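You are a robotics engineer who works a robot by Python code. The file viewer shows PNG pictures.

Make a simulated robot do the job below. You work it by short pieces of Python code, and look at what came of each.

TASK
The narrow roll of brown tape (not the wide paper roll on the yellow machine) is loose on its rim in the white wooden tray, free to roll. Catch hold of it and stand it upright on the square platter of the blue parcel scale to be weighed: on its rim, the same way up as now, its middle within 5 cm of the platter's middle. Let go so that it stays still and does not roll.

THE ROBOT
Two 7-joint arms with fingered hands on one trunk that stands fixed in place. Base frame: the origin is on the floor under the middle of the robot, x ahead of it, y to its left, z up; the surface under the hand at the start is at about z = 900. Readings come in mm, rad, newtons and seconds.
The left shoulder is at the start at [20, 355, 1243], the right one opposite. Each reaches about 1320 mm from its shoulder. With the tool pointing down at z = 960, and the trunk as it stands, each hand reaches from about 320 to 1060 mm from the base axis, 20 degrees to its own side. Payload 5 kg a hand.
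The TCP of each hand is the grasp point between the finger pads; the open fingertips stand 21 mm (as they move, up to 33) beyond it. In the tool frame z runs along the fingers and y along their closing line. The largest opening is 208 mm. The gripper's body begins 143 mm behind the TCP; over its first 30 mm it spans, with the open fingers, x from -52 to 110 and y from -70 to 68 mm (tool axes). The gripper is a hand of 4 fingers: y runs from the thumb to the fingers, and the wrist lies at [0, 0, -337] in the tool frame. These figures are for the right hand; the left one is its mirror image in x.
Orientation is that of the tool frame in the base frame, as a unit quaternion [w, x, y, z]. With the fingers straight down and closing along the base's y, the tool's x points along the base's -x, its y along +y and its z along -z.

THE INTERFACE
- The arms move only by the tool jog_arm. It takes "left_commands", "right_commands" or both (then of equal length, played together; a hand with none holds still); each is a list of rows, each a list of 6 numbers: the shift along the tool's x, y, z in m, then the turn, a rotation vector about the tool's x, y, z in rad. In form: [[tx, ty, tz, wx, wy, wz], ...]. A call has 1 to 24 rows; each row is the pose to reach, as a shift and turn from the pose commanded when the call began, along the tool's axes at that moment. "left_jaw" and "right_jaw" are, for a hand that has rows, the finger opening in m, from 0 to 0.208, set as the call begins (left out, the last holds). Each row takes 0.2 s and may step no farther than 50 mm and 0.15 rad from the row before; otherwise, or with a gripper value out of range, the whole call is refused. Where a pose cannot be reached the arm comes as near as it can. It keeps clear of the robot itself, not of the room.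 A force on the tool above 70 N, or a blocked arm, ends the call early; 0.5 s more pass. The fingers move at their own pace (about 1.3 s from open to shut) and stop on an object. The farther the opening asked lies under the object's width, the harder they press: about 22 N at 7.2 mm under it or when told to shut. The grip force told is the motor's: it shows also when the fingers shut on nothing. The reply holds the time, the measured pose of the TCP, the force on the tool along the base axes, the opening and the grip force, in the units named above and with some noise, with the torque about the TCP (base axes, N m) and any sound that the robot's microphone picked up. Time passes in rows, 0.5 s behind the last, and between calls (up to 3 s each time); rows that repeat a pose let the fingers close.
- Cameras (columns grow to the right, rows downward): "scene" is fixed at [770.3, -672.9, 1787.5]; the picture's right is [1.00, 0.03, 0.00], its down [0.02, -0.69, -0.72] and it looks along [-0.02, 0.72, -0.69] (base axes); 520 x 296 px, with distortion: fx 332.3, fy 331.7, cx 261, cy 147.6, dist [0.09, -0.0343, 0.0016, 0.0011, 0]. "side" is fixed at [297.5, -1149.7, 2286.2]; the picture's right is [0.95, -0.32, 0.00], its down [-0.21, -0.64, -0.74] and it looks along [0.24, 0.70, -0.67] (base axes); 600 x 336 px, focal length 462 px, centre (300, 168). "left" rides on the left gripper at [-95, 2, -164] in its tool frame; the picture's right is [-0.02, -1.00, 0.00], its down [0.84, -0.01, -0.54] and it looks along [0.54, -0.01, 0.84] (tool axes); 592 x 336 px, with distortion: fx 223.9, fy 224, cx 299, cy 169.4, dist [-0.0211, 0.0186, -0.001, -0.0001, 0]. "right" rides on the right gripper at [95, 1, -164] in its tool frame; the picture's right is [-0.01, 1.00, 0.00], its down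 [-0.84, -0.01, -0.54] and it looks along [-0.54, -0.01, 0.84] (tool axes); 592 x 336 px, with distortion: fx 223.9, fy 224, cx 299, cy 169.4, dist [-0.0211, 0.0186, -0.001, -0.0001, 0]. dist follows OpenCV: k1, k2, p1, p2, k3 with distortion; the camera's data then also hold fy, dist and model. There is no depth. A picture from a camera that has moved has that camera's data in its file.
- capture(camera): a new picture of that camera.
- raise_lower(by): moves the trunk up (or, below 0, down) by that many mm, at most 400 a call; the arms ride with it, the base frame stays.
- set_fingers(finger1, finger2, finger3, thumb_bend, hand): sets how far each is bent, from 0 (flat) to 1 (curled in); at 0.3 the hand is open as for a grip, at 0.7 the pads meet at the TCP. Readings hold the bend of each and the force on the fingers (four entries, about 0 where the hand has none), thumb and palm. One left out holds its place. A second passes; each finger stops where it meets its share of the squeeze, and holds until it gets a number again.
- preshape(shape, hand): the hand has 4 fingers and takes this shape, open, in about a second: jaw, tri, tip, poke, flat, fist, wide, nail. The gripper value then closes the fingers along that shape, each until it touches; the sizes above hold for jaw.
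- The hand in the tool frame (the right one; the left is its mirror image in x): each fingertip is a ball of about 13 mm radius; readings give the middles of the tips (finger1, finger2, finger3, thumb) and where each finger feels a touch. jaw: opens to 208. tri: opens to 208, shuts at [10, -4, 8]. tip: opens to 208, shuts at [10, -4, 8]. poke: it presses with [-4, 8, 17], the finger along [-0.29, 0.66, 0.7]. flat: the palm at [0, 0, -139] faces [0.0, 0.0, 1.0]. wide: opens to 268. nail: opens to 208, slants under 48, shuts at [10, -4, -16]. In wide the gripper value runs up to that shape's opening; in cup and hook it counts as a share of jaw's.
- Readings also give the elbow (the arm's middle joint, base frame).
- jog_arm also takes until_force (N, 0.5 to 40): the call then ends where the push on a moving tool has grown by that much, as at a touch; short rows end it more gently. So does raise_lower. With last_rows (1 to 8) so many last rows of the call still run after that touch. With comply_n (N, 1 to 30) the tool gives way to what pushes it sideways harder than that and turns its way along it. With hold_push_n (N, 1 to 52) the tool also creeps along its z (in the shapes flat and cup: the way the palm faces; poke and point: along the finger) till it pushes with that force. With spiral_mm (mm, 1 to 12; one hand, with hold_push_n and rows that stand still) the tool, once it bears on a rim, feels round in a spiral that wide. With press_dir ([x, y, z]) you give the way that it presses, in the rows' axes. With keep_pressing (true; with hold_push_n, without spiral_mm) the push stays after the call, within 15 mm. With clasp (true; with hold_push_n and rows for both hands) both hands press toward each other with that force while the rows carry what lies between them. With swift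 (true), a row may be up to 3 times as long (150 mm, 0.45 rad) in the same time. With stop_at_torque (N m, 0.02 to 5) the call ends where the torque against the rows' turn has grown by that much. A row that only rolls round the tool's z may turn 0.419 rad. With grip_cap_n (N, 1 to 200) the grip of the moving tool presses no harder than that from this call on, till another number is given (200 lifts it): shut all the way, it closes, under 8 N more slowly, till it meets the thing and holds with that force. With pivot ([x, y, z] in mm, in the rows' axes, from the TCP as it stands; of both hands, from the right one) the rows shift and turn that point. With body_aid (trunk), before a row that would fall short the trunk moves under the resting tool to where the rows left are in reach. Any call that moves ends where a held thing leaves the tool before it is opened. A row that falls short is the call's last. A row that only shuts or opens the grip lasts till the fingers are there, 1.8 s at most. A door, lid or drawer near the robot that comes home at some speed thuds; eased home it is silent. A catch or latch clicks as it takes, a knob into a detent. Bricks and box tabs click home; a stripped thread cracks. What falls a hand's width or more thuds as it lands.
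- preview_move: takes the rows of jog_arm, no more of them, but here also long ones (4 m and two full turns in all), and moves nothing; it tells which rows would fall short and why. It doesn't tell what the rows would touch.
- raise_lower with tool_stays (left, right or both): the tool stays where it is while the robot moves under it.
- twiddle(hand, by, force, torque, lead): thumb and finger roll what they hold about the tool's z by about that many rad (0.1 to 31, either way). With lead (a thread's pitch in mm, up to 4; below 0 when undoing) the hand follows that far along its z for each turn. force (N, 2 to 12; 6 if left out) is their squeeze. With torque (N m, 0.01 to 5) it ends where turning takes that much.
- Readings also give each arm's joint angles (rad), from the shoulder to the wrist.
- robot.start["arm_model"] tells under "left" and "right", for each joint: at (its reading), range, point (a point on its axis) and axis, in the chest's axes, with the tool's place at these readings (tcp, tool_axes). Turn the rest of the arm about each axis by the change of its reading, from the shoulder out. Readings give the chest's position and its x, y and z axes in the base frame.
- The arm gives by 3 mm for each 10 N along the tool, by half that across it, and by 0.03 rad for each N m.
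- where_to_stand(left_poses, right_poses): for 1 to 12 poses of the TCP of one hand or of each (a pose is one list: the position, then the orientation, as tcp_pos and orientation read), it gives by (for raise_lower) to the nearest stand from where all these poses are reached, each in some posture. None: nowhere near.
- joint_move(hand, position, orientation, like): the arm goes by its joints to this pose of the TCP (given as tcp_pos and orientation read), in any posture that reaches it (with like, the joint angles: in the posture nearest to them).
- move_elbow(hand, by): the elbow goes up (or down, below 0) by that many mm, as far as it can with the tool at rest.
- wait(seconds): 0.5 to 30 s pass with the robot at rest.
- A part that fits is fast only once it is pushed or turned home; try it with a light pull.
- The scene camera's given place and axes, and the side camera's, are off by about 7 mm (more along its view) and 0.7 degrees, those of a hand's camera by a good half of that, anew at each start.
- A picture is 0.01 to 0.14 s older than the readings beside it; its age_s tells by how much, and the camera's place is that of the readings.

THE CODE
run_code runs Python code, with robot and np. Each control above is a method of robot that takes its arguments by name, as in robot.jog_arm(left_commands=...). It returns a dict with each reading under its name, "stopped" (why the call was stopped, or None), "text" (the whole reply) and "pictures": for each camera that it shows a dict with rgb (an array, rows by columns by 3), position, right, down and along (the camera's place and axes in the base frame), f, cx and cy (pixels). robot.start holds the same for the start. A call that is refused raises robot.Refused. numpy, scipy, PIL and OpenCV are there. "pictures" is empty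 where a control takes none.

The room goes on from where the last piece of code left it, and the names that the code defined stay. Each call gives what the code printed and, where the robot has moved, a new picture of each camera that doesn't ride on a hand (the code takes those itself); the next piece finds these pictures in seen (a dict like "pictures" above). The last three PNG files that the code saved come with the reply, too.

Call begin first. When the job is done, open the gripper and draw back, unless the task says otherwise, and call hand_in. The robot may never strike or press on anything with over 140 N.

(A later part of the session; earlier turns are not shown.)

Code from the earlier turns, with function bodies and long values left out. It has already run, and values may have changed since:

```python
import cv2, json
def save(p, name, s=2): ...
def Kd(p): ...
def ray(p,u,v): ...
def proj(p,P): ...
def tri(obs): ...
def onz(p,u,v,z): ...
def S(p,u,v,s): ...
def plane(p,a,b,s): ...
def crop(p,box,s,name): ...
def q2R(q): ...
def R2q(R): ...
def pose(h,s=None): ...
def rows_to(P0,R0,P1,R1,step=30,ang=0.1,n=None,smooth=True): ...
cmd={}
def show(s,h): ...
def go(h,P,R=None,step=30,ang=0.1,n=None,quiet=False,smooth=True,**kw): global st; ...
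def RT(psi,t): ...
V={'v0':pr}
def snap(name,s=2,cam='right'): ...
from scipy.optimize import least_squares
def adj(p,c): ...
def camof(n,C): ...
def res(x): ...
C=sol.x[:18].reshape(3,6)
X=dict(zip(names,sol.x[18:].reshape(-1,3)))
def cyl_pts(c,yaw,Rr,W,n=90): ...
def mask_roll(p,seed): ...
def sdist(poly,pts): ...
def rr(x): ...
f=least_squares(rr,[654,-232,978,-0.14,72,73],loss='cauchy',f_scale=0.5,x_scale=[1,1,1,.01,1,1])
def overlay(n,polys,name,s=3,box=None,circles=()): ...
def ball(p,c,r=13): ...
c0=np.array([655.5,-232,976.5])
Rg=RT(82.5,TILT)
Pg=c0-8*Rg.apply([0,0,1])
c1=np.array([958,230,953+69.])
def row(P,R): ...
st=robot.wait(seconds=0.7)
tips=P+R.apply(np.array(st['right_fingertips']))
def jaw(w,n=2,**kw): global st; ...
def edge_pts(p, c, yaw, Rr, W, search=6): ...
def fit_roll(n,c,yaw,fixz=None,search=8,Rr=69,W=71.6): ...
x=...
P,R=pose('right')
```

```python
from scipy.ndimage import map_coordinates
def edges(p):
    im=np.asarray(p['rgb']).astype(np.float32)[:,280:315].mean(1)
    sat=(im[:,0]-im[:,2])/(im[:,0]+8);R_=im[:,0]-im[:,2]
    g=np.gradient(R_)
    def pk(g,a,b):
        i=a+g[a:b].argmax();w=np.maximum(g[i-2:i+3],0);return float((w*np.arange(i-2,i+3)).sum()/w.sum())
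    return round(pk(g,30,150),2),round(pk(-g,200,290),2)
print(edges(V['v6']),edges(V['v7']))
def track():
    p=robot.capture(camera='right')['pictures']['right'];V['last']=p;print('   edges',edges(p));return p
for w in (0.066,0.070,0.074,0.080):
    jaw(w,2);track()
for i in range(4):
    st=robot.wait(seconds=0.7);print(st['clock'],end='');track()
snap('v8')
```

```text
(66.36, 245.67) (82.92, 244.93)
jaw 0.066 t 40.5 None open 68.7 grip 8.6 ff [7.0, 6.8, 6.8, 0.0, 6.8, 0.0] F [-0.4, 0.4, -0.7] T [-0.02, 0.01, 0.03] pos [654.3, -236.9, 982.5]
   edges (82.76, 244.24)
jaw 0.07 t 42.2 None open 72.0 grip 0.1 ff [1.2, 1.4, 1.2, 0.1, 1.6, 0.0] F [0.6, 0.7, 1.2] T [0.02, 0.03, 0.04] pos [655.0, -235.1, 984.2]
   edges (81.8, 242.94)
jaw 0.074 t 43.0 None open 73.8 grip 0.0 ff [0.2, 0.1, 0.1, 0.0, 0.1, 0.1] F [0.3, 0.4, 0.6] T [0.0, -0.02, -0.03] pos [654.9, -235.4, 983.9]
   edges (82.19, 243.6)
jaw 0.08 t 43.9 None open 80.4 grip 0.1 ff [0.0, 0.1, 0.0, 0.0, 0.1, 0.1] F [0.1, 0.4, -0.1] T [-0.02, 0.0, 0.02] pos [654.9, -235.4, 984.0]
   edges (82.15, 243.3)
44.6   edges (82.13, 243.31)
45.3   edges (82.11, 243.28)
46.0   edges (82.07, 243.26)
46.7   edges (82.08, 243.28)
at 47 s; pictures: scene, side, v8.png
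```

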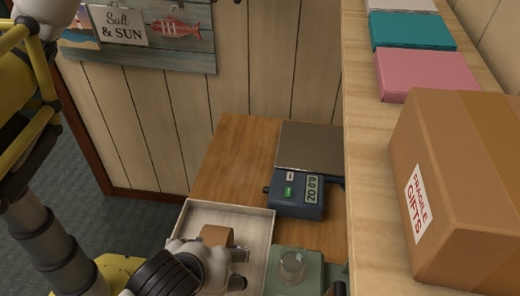

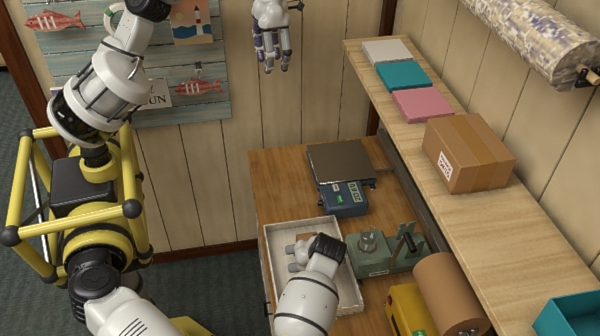

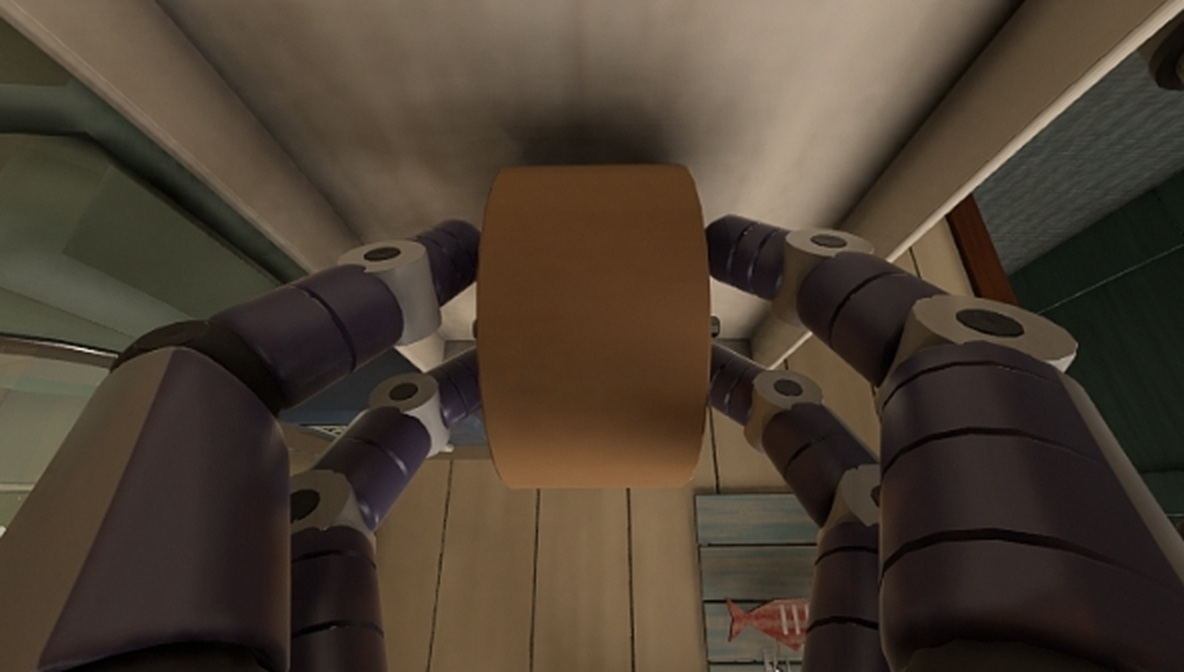

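```python
for w in (0.095,0.115,0.135):
    jaw(w,2);track()
for i in range(4):
    st=robot.wait(seconds=0.7);print(st['clock'],end='');track()
snap('v9')
x,e=fit_roll('v9',c0+[2,17,0],np.radians(-7.5),fixz=976.6);print(x,np.degrees(x[3]),e)
print(st['text'])
```

```text
jaw 0.095 t 47.5 None open 95.4 grip 0.1 ff [0.0, 0.1, 0.0, 0.1, 0.0, 0.0] F [0.8, 0.3, 0.7] T [0.03, 0.0, 0.01] pos [654.9, -235.4, 984.0]
   edges (82.12, 243.31)
jaw 0.115 t 48.5 None open 114.5 grip 0.0 ff [0.1, 0.1, 0.0, 0.0, 0.0, 0.1] F [0.6, 0.8, 0.1] T [0.0, 0.0, -0.01] pos [654.9, -235.4, 984.0]
   edges (82.11, 243.22)
jaw 0.135 t 49.5 None open 131.7 grip 0.0 ff [0.0, 0.0, 0.0, 0.0, 0.0, 0.0] F [-0.4, 0.7, 0.3] T [0.04, 0.01, 0.03] pos [654.9, -235.4, 984.0]
   edges (82.11, 243.27)
50.2   edges (82.1, 243.31)
50.9   edges (82.12, 243.31)
51.6   edges (82.09, 243.28)
52.3   edges (82.11, 243.32)
[ 658.7647 -214.3132  975.2813   -0.1367] -7.829881139254685 0.2755195137775942
clock: 52.3
left_tcp_pos: [674.9, 244.6, 1480.4]
left_orientation: [0.0, -0.001, 1.0, 0.0]
left_ft_force: [-0.3, 0.2, 0.5]
left_mean force: [0.16, -0.05, 0.16]
left_torque: [0.0, 0.01, 0.02]
left_opening: 60.1
left_grip_force: 0.1
left_shape: jaw
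left_bend: [0.59, 0.59, 0.59, 0.58]
left_finger forces: [0.0, 0.0, 0.1, 0.0, 0.0, 0.1]
left_fingertips: [[-28.2, 42.2, 7.7], [28.8, 42.2, 8.1], [29.0, -42.0, 7.9], [-29.3, -43.0, 7.7]]
left_joint angles: [2.553, 0.323, -2.119, 1.082, 2.443, -1.89, 2.21]
left_elbow: [307.7, 488.7, 1646.0]
right_tcp_pos: [654.9, -235.4, 984.0]
right_orientation: [0.227, -0.629, 0.716, 0.199]
right_ft_force: [0.1, -0.1, -1.0]
right_mean force: [-0.22, 0.03, -0.35]
right_torque: [-0.02, -0.01, 0.02]
right_opening: 131.7
right_grip_force: 0.0
right_shape: jaw
right_bend: [0.44, 0.44, 0.44, 0.45]
right_finger forces: [0.0, 0.0, 0.0, 0.0, 0.0, 0.1]
right_fingertips: [[28.6, 80.1, 8.1], [-29.4, 80.3, 8.4], [-29.3, -79.9, 9.0], [29.1, -80.4, 8.5]]
right_joint angles: [1.367, 1.023, -1.281, 1.946, 1.836, -1.194, -2.147]
right_elbow: [310.8, -773.6, 1194.3]
trunk travel left (down, up): [-621.0, 0.0]
chest position: [0.1, -0.4, 1242.1]
chest axes: [[1.0, 0.0, 0.0008], [0.0, 1.0, 0.0], [-0.0008, 0.0, 1.0]]
at 52 s; pictures: scene, side, v9.png
```

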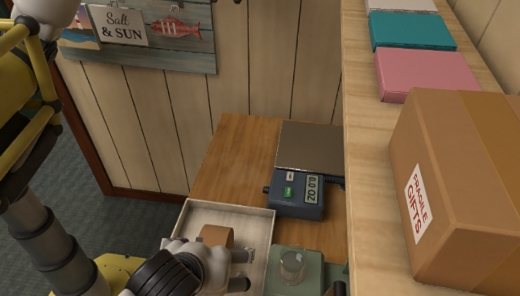

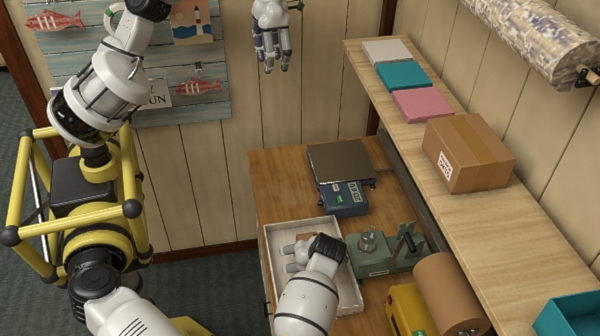

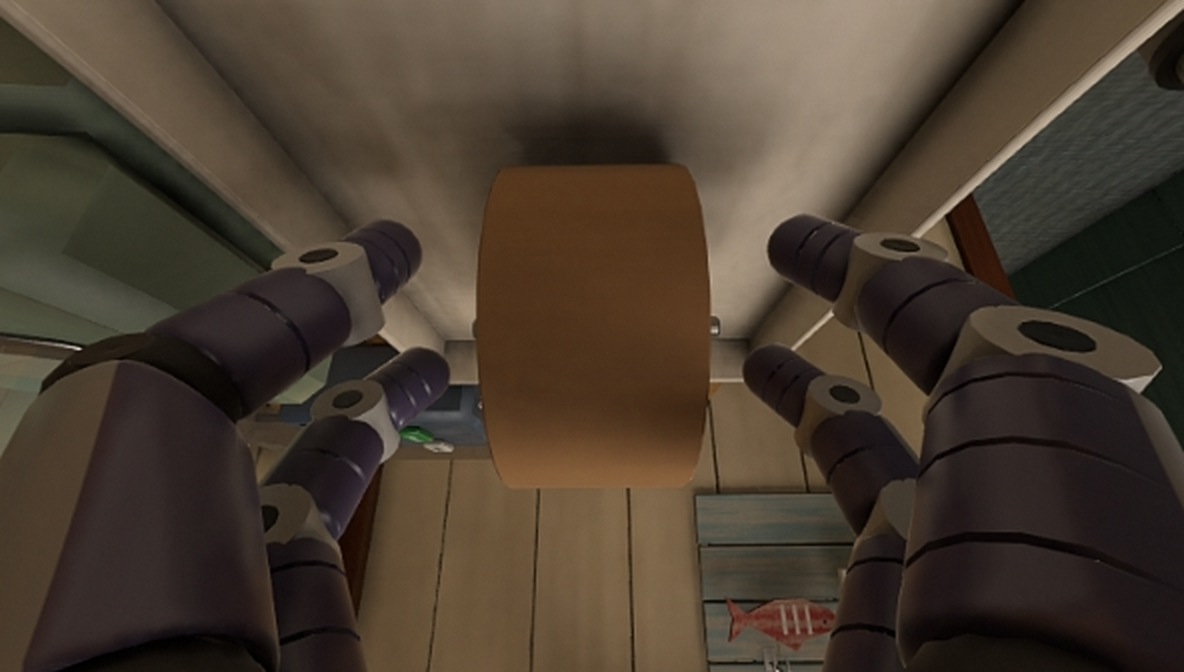

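```python
cmd['right']=(np.array(st['right_tcp_pos'],float),Rg)
c0b=np.array([658.6,-214.3,976.3]);Rg2=RT(82.2,22);Pg2=c0b-8*Rg2.apply([0,0,1])
go('right',Pg2,Rg2,step=8,ang=0.04);st=robot.wait(seconds=0.7);show(st,'right');track()
V['v10']=V['last'];x,e=fit_roll('v10',c0b,np.radians(-7.8));P,R=pose('right');print(x,np.degrees(x[3]),'in tool',R.inv().apply(x[:3]-P))
for w in (0.120,0.105,0.092,0.082):
    jaw(w,2);track()
snap('v11')
```

```text
t 54.6 stop None pos [657.7, -218.8, 983.2] q [0.143, -0.646, 0.74, 0.125] F [0.4, 1.4, -1.0] T [0.01, 0.03, 0.02] open 131.7 grip 0.0 elbow [375.0, -721.0, 1221.4] J [1.48, 0.878, -1.354, 1.922, 1.716, -1.375, -1.97]
t 55.3 stop None pos [657.4, -218.9, 983.2] q [0.144, -0.645, 0.74, 0.125] F [-0.2, 0.3, -0.2] T [0.0, -0.01, -0.01] open 131.7 grip 0.1 elbow [370.8, -727.1, 1223.3] J [1.48, 0.878, -1.354, 1.922, 1.716, -1.375, -1.97]
   edges (67.72, 261.94)
[ 657.9333 -212.7591  974.1261   -0.1372] -7.858535029943938 in tool [-2.3115  0.318  10.7185]
jaw 0.12 t 56.6 None open 118.8 grip 0.0 ff [0.1, 0.0, 0.1, 0.1, 0.0, 0.0] F [0.3, 0.1, 0.0] T [-0.03, 0.01, 0.03] pos [657.4, -218.9, 983.1]
   edges (67.69, 261.94)
jaw 0.105 t 57.9 None open 103.7 grip 0.0 ff [0.1, 0.0, 0.0, 0.0, 0.0, 0.0] F [-0.1, -0.3, 0.7] T [-0.02, -0.01, -0.05] pos [657.4, -218.9, 983.1]
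   edges (67.75, 261.98)
jaw 0.092 t 58.9 None open 90.9 grip 0.1 ff [0.0, 0.0, 0.1, 0.0, 0.1, 0.0] F [0.1, -0.1, -0.1] T [-0.03, 0.03, -0.03] pos [657.4, -218.9, 983.1]
   edges (67.72, 261.95)
jaw 0.082 t 60.0 None open 82.0 grip 0.0 ff [0.0, 0.1, 0.0, 0.0, 0.1, 0.1] F [0.8, -0.2, 0.6] T [-0.01, 0.03, 0.02] pos [657.5, -219.0, 983.2]
   edges (67.67, 261.93)
at 60 s; pictures: scene, side, v11.png
```

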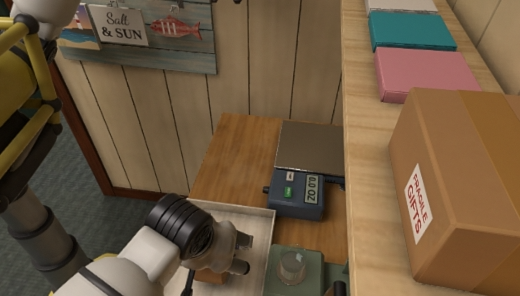

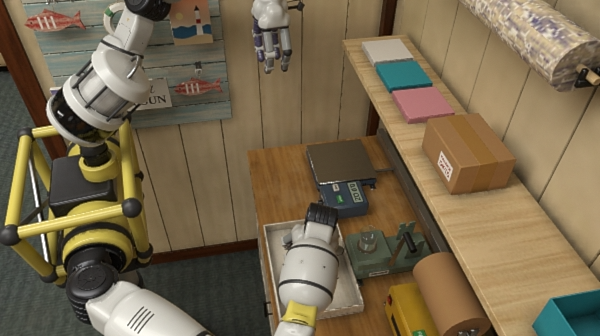

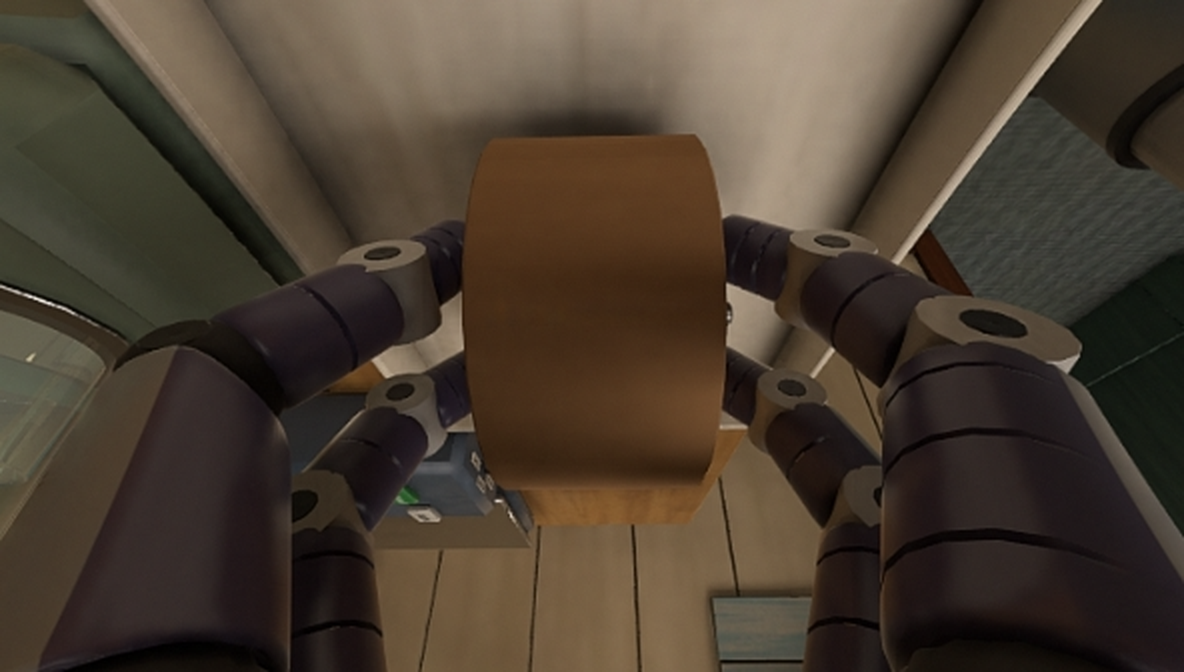

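```python
jaw(0.077,2);track()
jaw(0.066,2);track()
jaw(0.0,3);track()
st=robot.wait(seconds=0.7);print(st['right_mean force'],st['right_touch'],st['right_tcp_pos'])
snap('v12');x,e=fit_roll('v12',c0b,np.radians(-7.8));P,R=pose('right');print(x,np.degrees(x[3]),'in tool',R.inv().apply(x[:3]-P))
```

```text
jaw 0.077 t 61.1 None open 76.5 grip 0.1 ff [0.0, 0.0, 0.1, 0.1, 0.0, 0.0] F [1.0, 0.1, -0.4] T [0.0, 0.01, -0.01] pos [657.6, -219.0, 983.1]
   edges (67.7, 261.96)
jaw 0.066 t 62.2 None open 68.9 grip 8.4 ff [7.1, 6.3, 5.7, 0.1, 6.1, 0.1] F [-2.1, 0.6, -0.5] T [0.02, 0.0, 0.01] pos [658.1, -218.4, 981.7]
   edges (67.76, 262.28)
jaw 0.0 t 63.5 None open 67.8 grip 22.2 ff [18.6, 17.4, 17.7, 0.1, 17.4, 0.0] F [-0.6, 0.3, -1.2] T [-0.02, -0.04, 0.02] pos [658.2, -218.4, 981.6]
   edges (67.75, 262.27)
[-0.99, -0.46, -2.15] [[29.1, 36.1, 8.2], [-30.0, 37.4, 7.9], [-28.9, -34.4, 7.6], [30.2, -35.5, 7.9]] [658.2, -218.3, 981.7]
[ 659.0008 -214.8013  975.2361   -0.1294] -7.4119164840761815 in tool [-0.9063 -0.3194  7.3308]
at 64 s; pictures: scene, side, v12.png
```

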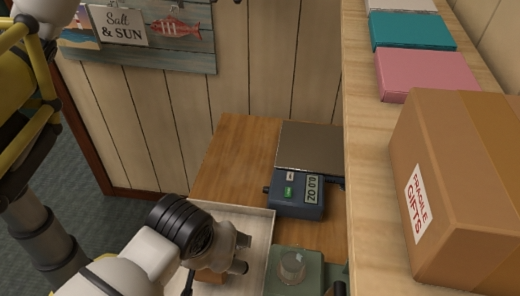

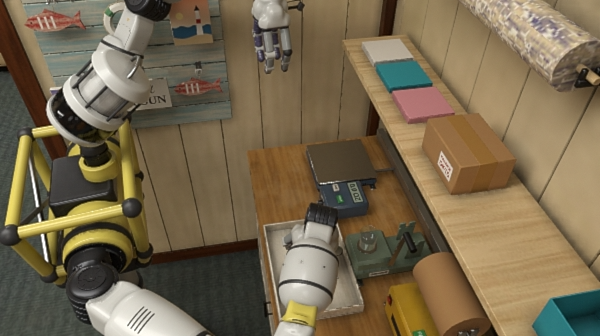

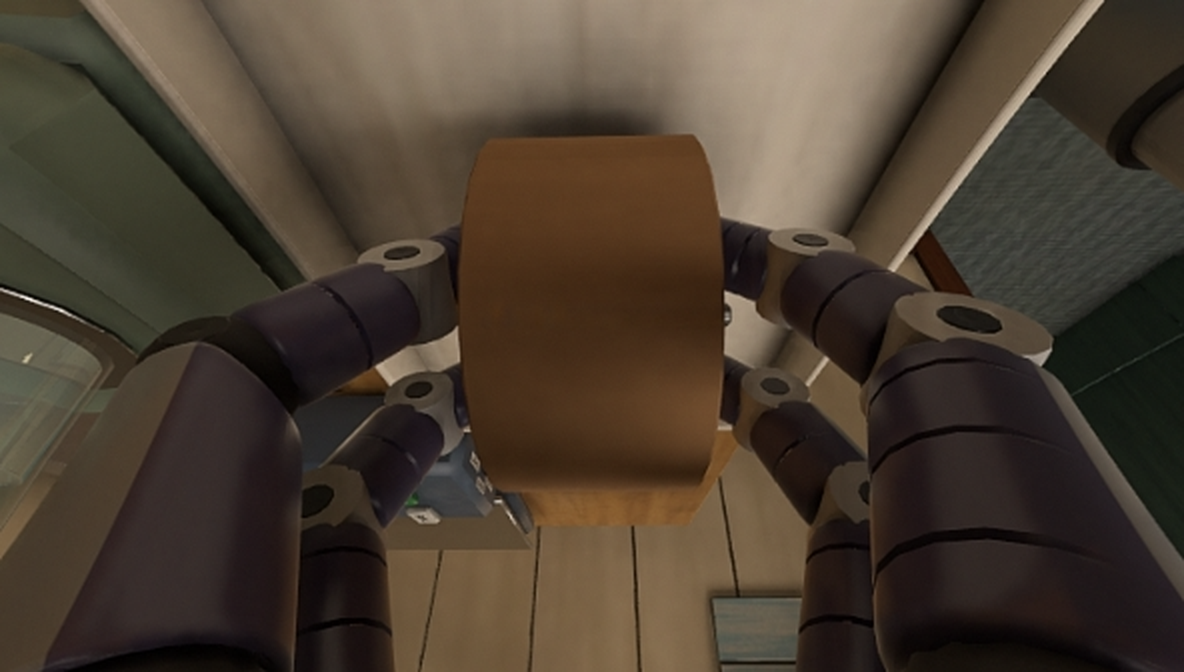

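```python
go('right',Pg2+[0,0,20],Rg2,step=6);st=robot.wait(seconds=1);print(st['right_mean force'],st['right_torque'],st['right_finger forces']);p=track()
e=edges(p)
if abs(e[0]-67.75)<2.5:
    go('right',Pg2+[0,0,135],Rg2,step=15);st=robot.wait(seconds=1);print(st['right_mean force'],st['right_torque'],st['right_finger forces']);track()
snap('v13')
```

```text
t 66.2 stop None pos [657.6, -217.8, 1002.9] q [0.143, -0.645, 0.74, 0.125] F [-0.6, -0.2, -7.9] T [-0.02, 0.0, -0.01] open 67.8 grip 22.4 elbow [372.7, -721.6, 1225.5] J [1.499, 0.873, -1.335, 1.918, 1.735, -1.401, -1.963]
[0.16, 0.07, -7.99] [-0.06, 0.02, 0.03] [18.6, 17.2, 17.8, 0.1, 18.0, 0.0]
   edges (67.71, 256.15)
t 70.1 stop None pos [659.8, -218.8, 1116.9] q [0.143, -0.645, 0.74, 0.125] F [0.2, -0.6, -6.3] T [-0.06, 0.01, 0.04] open 67.8 grip 21.7 elbow [385.5, -710.3, 1279.4] J [1.637, 0.84, -1.281, 1.854, 1.857, -1.529, -1.941]
[0.29, -0.01, -7.68] [-0.04, 0.03, 0.01] [18.6, 17.2, 17.7, 0.0, 18.0, 0.0]
   edges (67.95, 225.02)
at 71 s; pictures: scene, side, v13.png
```

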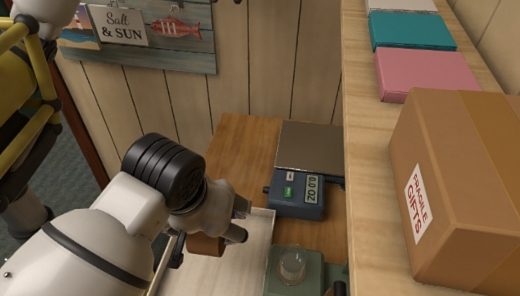

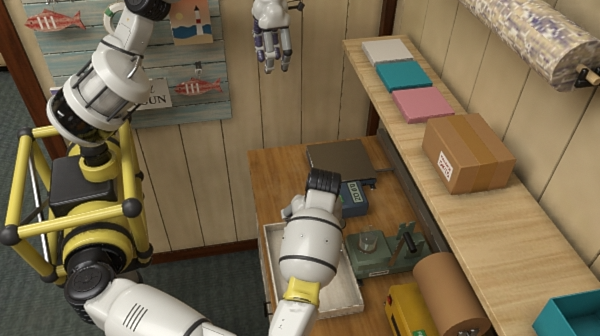

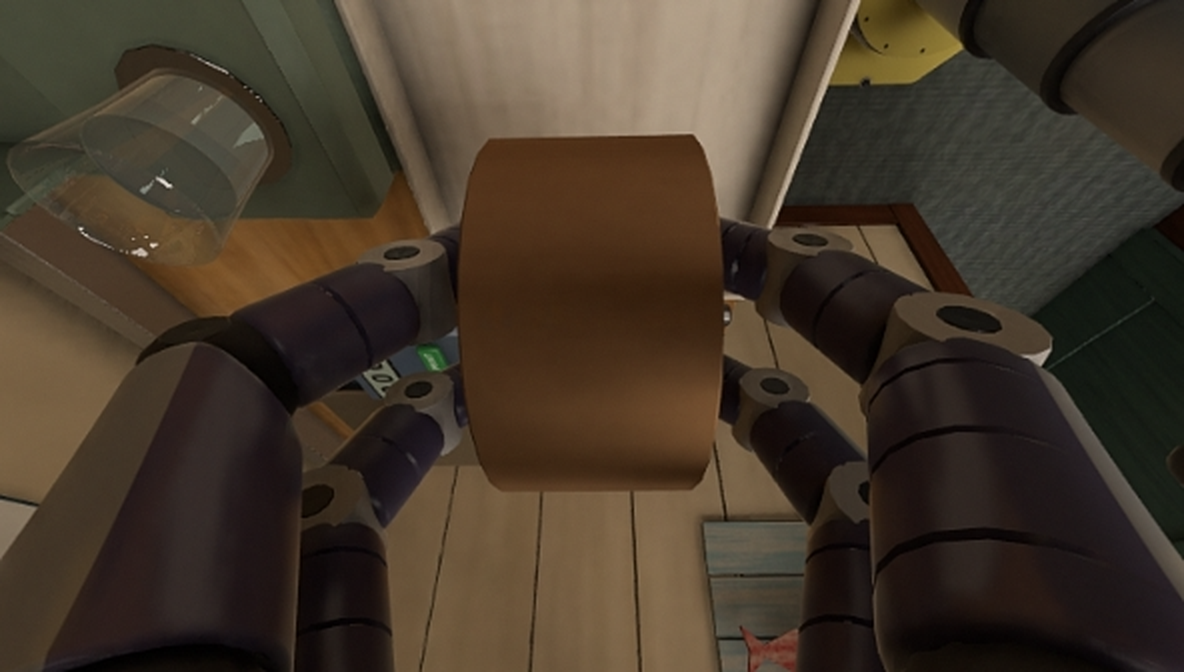

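```python
def plane2(n,a,b,s): return plane(camof(n,C),a,b,s)
n1,d1=plane2('scene',(1028,10),(1052,880),3);n2,d2=plane2('side',(1030,122),(1510,1005),3)
for y in (0,100,200): print('shelf edge',y,np.linalg.solve([[n1[0],n1[2]],[n2[0],n2[2]]],[d1-n1[1]*y,d2-n2[1]*y]).round())
Rp=RT(55,37);off=np.array([-1,0,8.]);Pp=c1-Rp.apply(off)
print('place',Pp,'wrist',Pp+Rp.apply([0,0,-337]))
P0,R0=cmd['right']
pv=robot.preview_move(right_commands=[row(np.array([690,30,1110]),RT(65,32)),row(np.array([780,200,1085]),Rp),row(Pp+[0,0,35],Rp),row(Pp-[0,0,15],Rp),row(Pp-130*Rp.apply([0,0,1]),Rp)]);print(pv['text'])
go('right',[690,30,1110],RT(65,32),step=22);track()
go('right',[780,200,1085],Rp,step=20);st=robot.wait(seconds=0.7);print(st['right_mean force'],st['right_finger forces']);track();snap('v14')
```

```text
shelf edge 0 [ 940. 1450.]
shelf edge 100 [ 955. 1448.]
shelf edge 200 [ 969. 1447.]
place [ 954.7804  225.402  1027.7873] wrist [ 838.4524   59.2684 1296.9274]
every row is in reach
right fingertips at the last pose, as now bent (base frame): [[862.0, 172.0, 1108.0], [888.0, 210.0, 1143.0], [963.0, 157.0, 1142.0], [937.0, 118.0, 1107.0]]
t 75.1 stop None pos [691.5, 29.1, 1109.8] q [0.235, -0.515, 0.811, 0.148] F [-0.7, 0.2, -7.2] T [-0.03, -0.01, -0.01] open 67.7 grip 21.8 elbow [481.7, -573.2, 1284.3] J [1.639, 0.51, -1.347, 1.845, 1.574, -1.253, -1.34]
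   edges (78.85, 244.11)
t 78.4 stop None pos [779.4, 200.5, 1084.5] q [0.28, -0.437, 0.842, 0.146] F [-0.2, 0.1, -8.9] T [-0.06, -0.05, -0.03] open 67.7 grip 22.1 elbow [526.6, -410.6, 1274.6] J [1.621, 0.182, -1.419, 1.525, 1.36, -1.14, -1.143]
[0.23, -0.23, -7.99] [18.8, 17.3, 17.9, 0.1, 18.1, 0.1]
   edges (67.73, 220.9)
at 79 s; pictures: scene, side, v14.png
```

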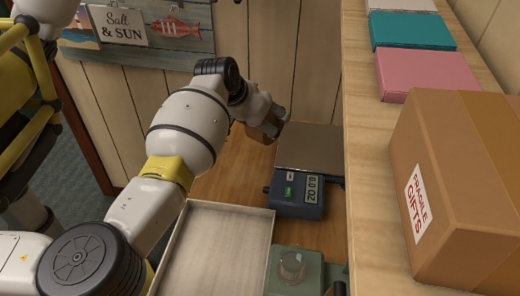

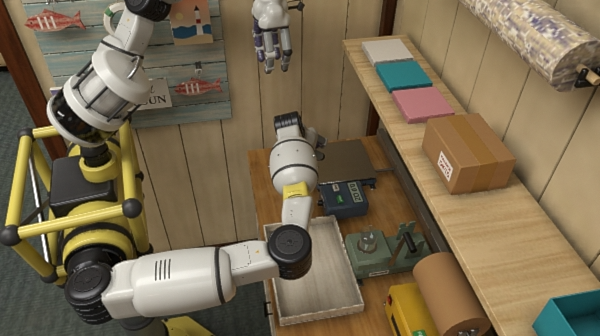

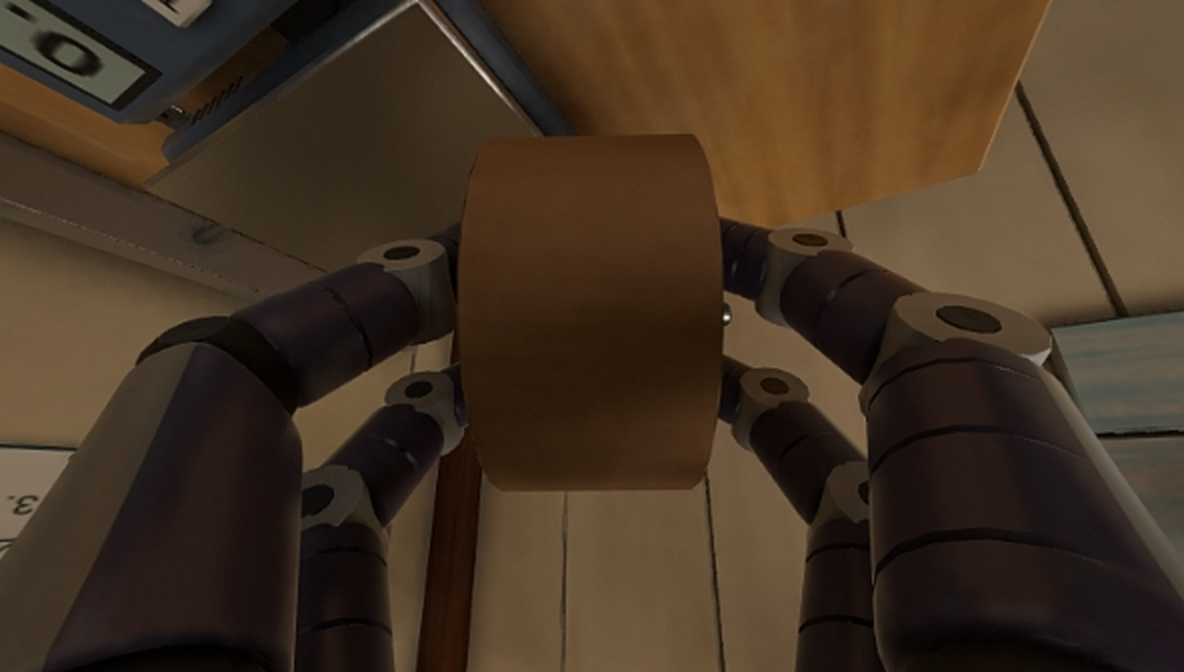

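```python
go('right',Pp+[0,0,30],Rp,step=15,until_force=10);st=robot.wait(seconds=0.7);print(st['right_mean force'],st['right_finger forces']);track();snap('v15')
def seg(a,b,n=40): return np.linspace(a,b,n)
plat=[seg(X['pl%d'%i],X['pl%d'%(i%4+1)]) for i in (1,2,3,4)]
P,R=pose('right');cr=P+R.apply(off)
overlay('v15',plat+[cyl_pts(cr,np.radians(55-90),69,71.6)],'o15.png',2)
V['scene']=robot.capture(camera='scene')['pictures']['scene']
overlay('scene',plat+[cyl_pts(cr,np.radians(55-90),69,71.6)],'os.png',5,(200,50,400,230))
```

```text
t 87.1 stop None pos [956.2, 224.5, 1057.8] q [0.282, -0.436, 0.842, 0.144] F [-0.6, 0.5, -8.5] T [-0.1, -0.02, -0.07] open 67.7 grip 21.6 elbow [523.7, -288.9, 1258.6] J [1.581, -0.058, -1.377, 0.871, 1.473, -1.08, -1.607]
[-0.13, -0.18, -7.53] [18.4, 18.1, 17.3, 0.1, 19.1, 0.0]
   edges (67.88, 258.67)
at 88 s; pictures: scene, side, v15.png, o15.png, os.png
```

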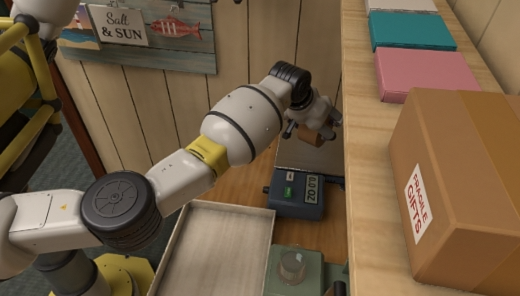

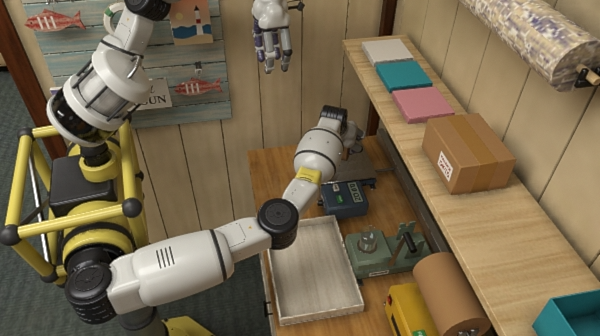

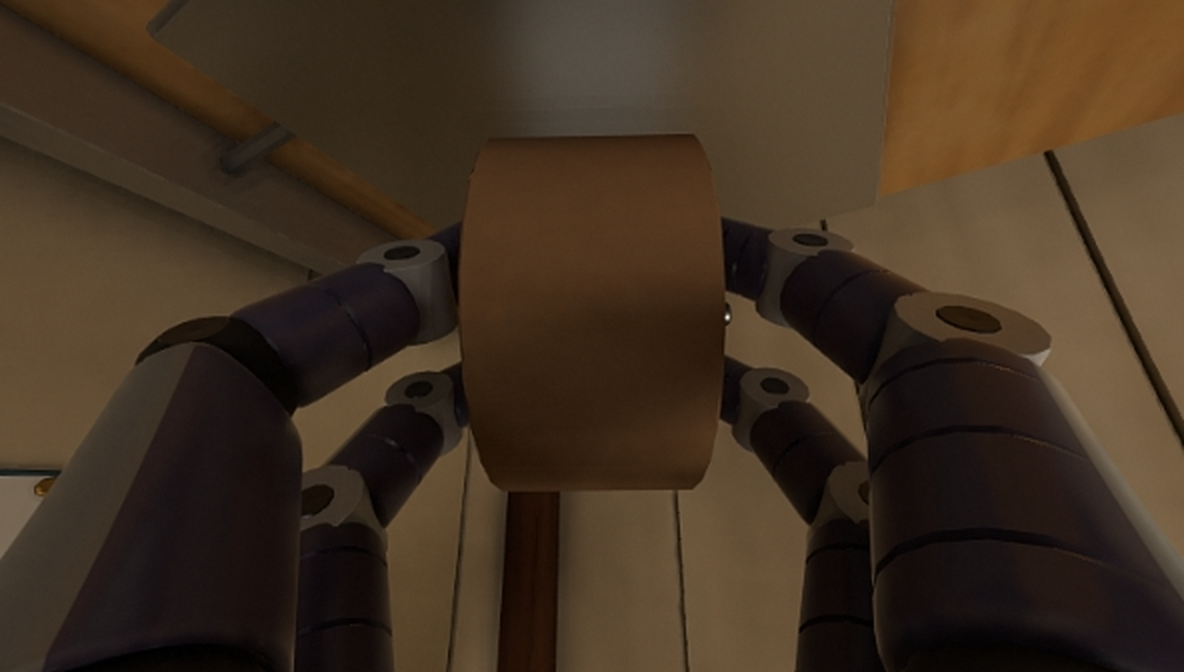

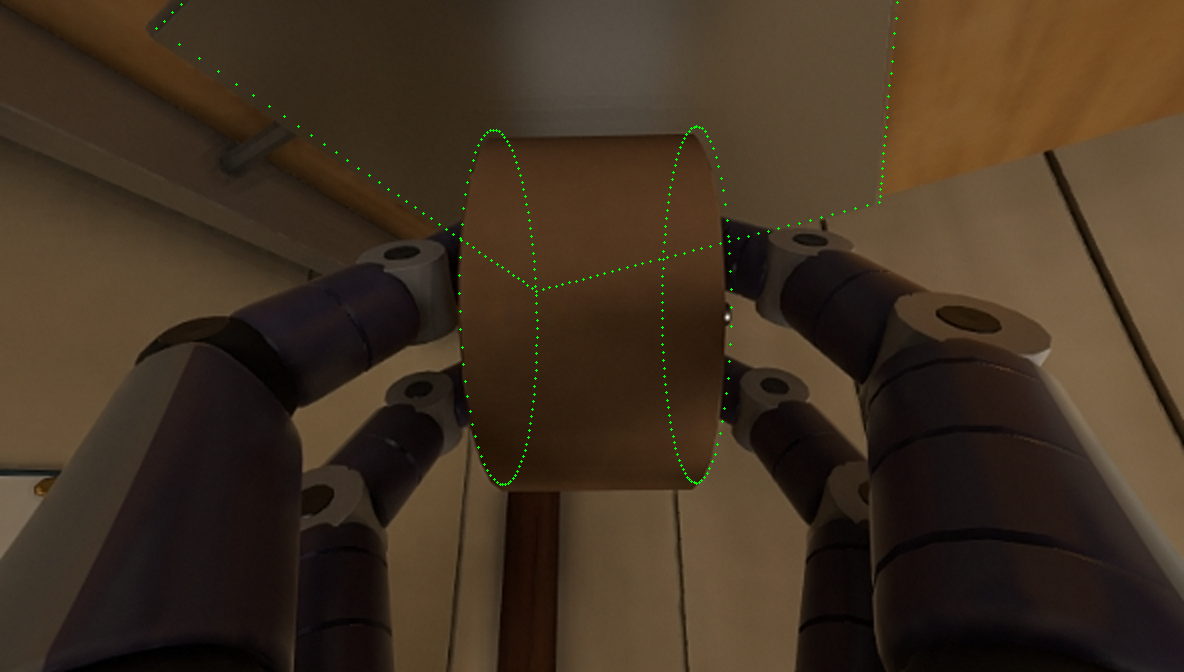

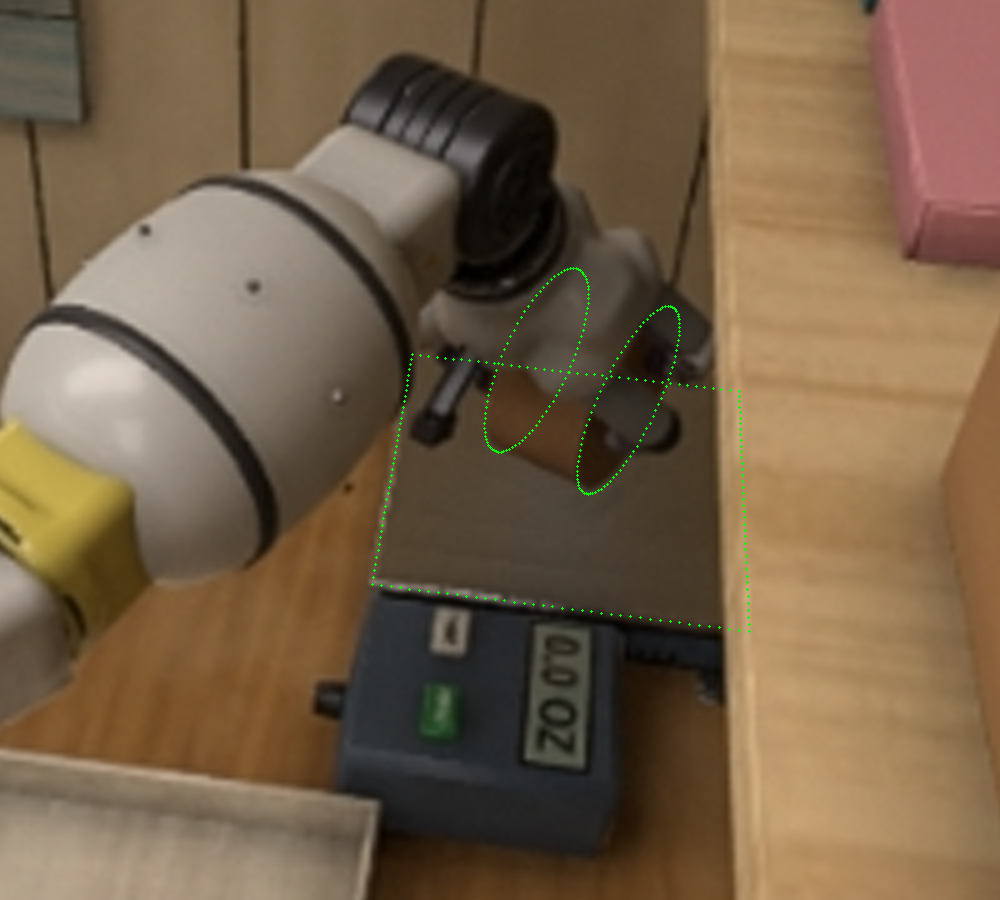

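```python
Pd=Pp+[-1,1,0]
s=go('right',Pd+[0,0,7],Rp,step=4,until_force=4)
z=7
while not s['stopped'] and z>-10:
    st=robot.wait(seconds=0.8);F=st['right_mean force'];print(z,st['right_tcp_pos'],F,st['right_torque'])
    if F[2]>-1.5:break
    z-= 1.5 if F[2]<-6.8 else 0.7
    s=go('right',Pd+[0,0,z],Rp,n=2,quiet=True)
snap('v16');p=robot.capture(camera='scene')['pictures']['scene'];crop(p,(240,80,360,230),6,'c2.png')
```

```text
t 89.9 stop None pos [954.5, 225.8, 1033.3] q [0.282, -0.439, 0.84, 0.146] F [-0.4, 0.6, -6.7] T [-0.06, 0.01, -0.03] open 67.7 grip 22.6 elbow [523.3, -289.6, 1243.3] J [1.553, -0.056, -1.381, 0.881, 1.457, -1.063, -1.613]
7 [954.6, 225.5, 1033.3] [0.3, -0.09, -7.72] [-0.03, -0.02, 0.03]
5.5 [953.9, 225.7, 1032.9] [-0.16, 0.12, -7.71] [-0.07, 0.03, -0.04]
4.0 [954.1, 224.0, 1030.9] [0.19, -0.28, -7.78] [-0.01, 0.1, 0.05]
2.5 [953.1, 225.9, 1030.3] [0.29, -0.29, -7.31] [-0.04, 0.06, -0.01]
1.0 [954.7, 224.5, 1029.0] [0.9, -0.66, -4.78] [0.05, 0.03, -0.02]
0.30000000000000004 [955.0, 224.6, 1028.7] [0.32, -0.82, -4.04] [-0.02, 0.08, 0.02]
-0.3999999999999999 [953.8, 226.6, 1028.8] [0.45, -0.75, -2.58] [0.02, 0.08, -0.01]
-1.0999999999999999 [953.9, 226.6, 1028.5] [0.3, -0.54, -1.55] [-0.03, 0.02, -0.02]
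-1.7999999999999998 [953.9, 226.6, 1028.4] [0.02, -0.29, -1.12] [0.01, 0.05, 0.03]
at 103 s; pictures: scene, side, v16.png, c2.png
```

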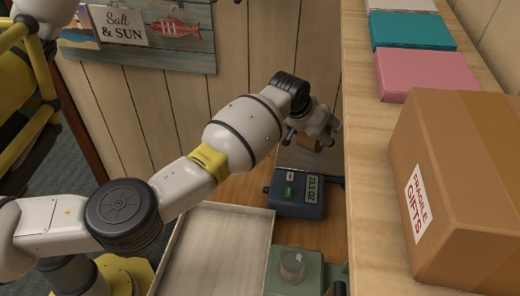

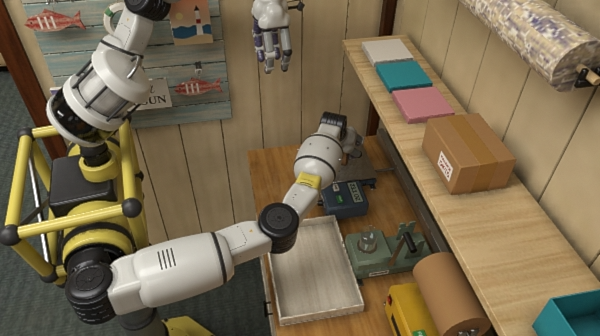

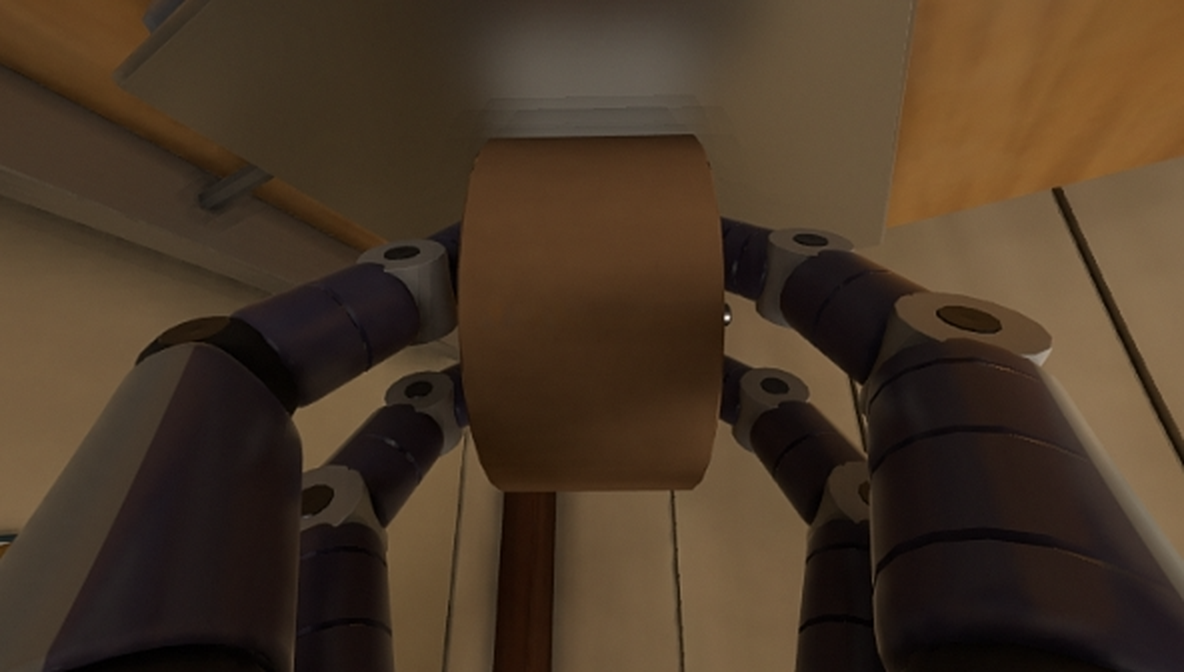

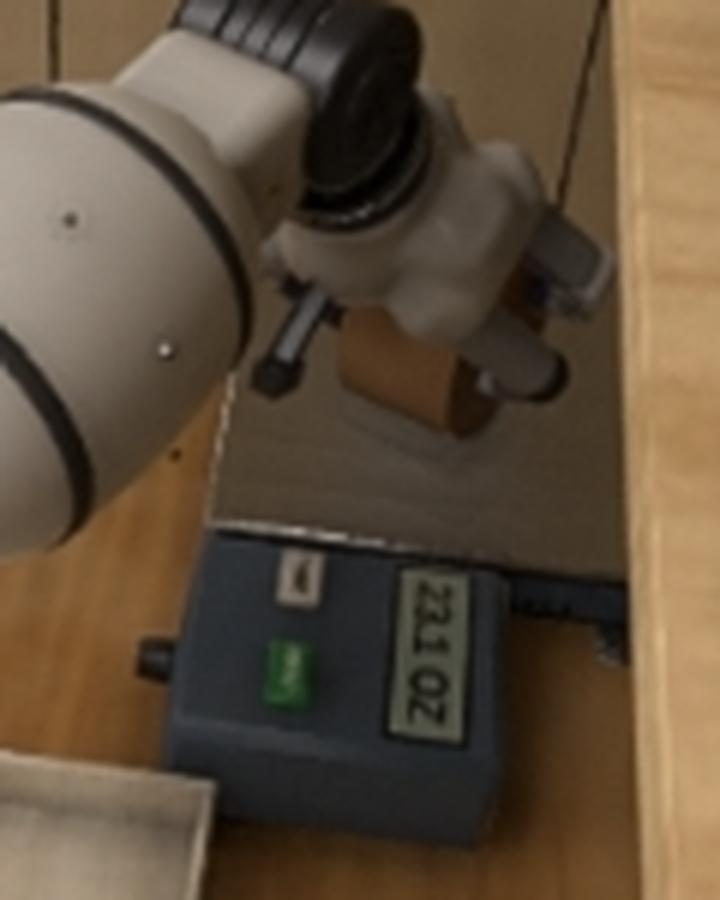

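```python
z=-2.5;go('right',Pd+[0,0,z],Rp,n=2,quiet=True);st=robot.wait(seconds=1.0);print(st['right_tcp_pos'],st['right_mean force'],st['right_torque'])
def tm():
    p=robot.capture(camera='right')['pictures']['right'];V['last']=p
    g=lambda q:cv2.cvtColor(np.asarray(q['rgb']).astype(np.uint8),cv2.COLOR_RGB2GRAY)
    im=np.asarray(p['rgb']).astype(np.float32)[:,275:320].mean(1);s=(im[:,0]-im[:,2])/(im[:,0]+8);gr=np.gradient(s)
    i=40+gr[40:130].argmax();w=np.maximum(gr[i-2:i+3],0);e=float((w*np.arange(i-2,i+3)).sum()/w.sum())
    print('   edge',round(e,2));return e
e0=tm()
jaw(0.066,2);tm();st=robot.wait(seconds=0.7);print(st['right_mean force'])
jaw(0.074,2);e=tm()
for i in range(4):
    if abs(e-e0)>5: print('moving: catch');jaw(0.064,2);break
    st=robot.wait(seconds=0.5);print(st['clock'],st['right_tcp_pos'],st['right_finger forces'],end='');e=tm()
snap('v17');p=robot.capture(camera='scene')['pictures']['scene'];crop(p,(240,80,360,230),6,'c2.png')
```

```text
[953.5, 224.3, 1027.8] [0.13, -0.04, 0.86] [0.01, 0.04, -0.02]
   edge 67.81
jaw 0.066 t 106.2 None open 68.4 grip 8.2 ff [6.5, 6.0, 6.7, 0.1, 6.0, 0.0] F [0.2, 0.4, -3.3] T [0.02, 0.13, 0.03] pos [953.2, 223.6, 1029.3]
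   edge 67.55
[0.21, 0.34, -3.51]
jaw 0.074 t 108.5 None open 72.8 grip 0.0 ff [0.0, 0.0, 0.1, 0.0, 0.0, 0.0] F [-0.6, -0.2, 0.6] T [0.03, -0.01, 0.01] pos [953.7, 224.8, 1029.8]
   edge 67.96
109.3 [953.8, 224.7, 1029.6] [0.1, 0.0, 0.0, 0.1, 0.1, 0.1]   edge 82.05
moving: catch
jaw 0.064 t 110.7 None open 68.8 grip 15.7 ff [13.8, 14.2, 14.0, 0.1, 13.2, 0.1] F [0.0, 1.8, 0.8] T [0.01, -0.03, 0.01] pos [953.6, 224.7, 1029.2]
at 111 s; pictures: scene, side, v17.png, c2.png
```

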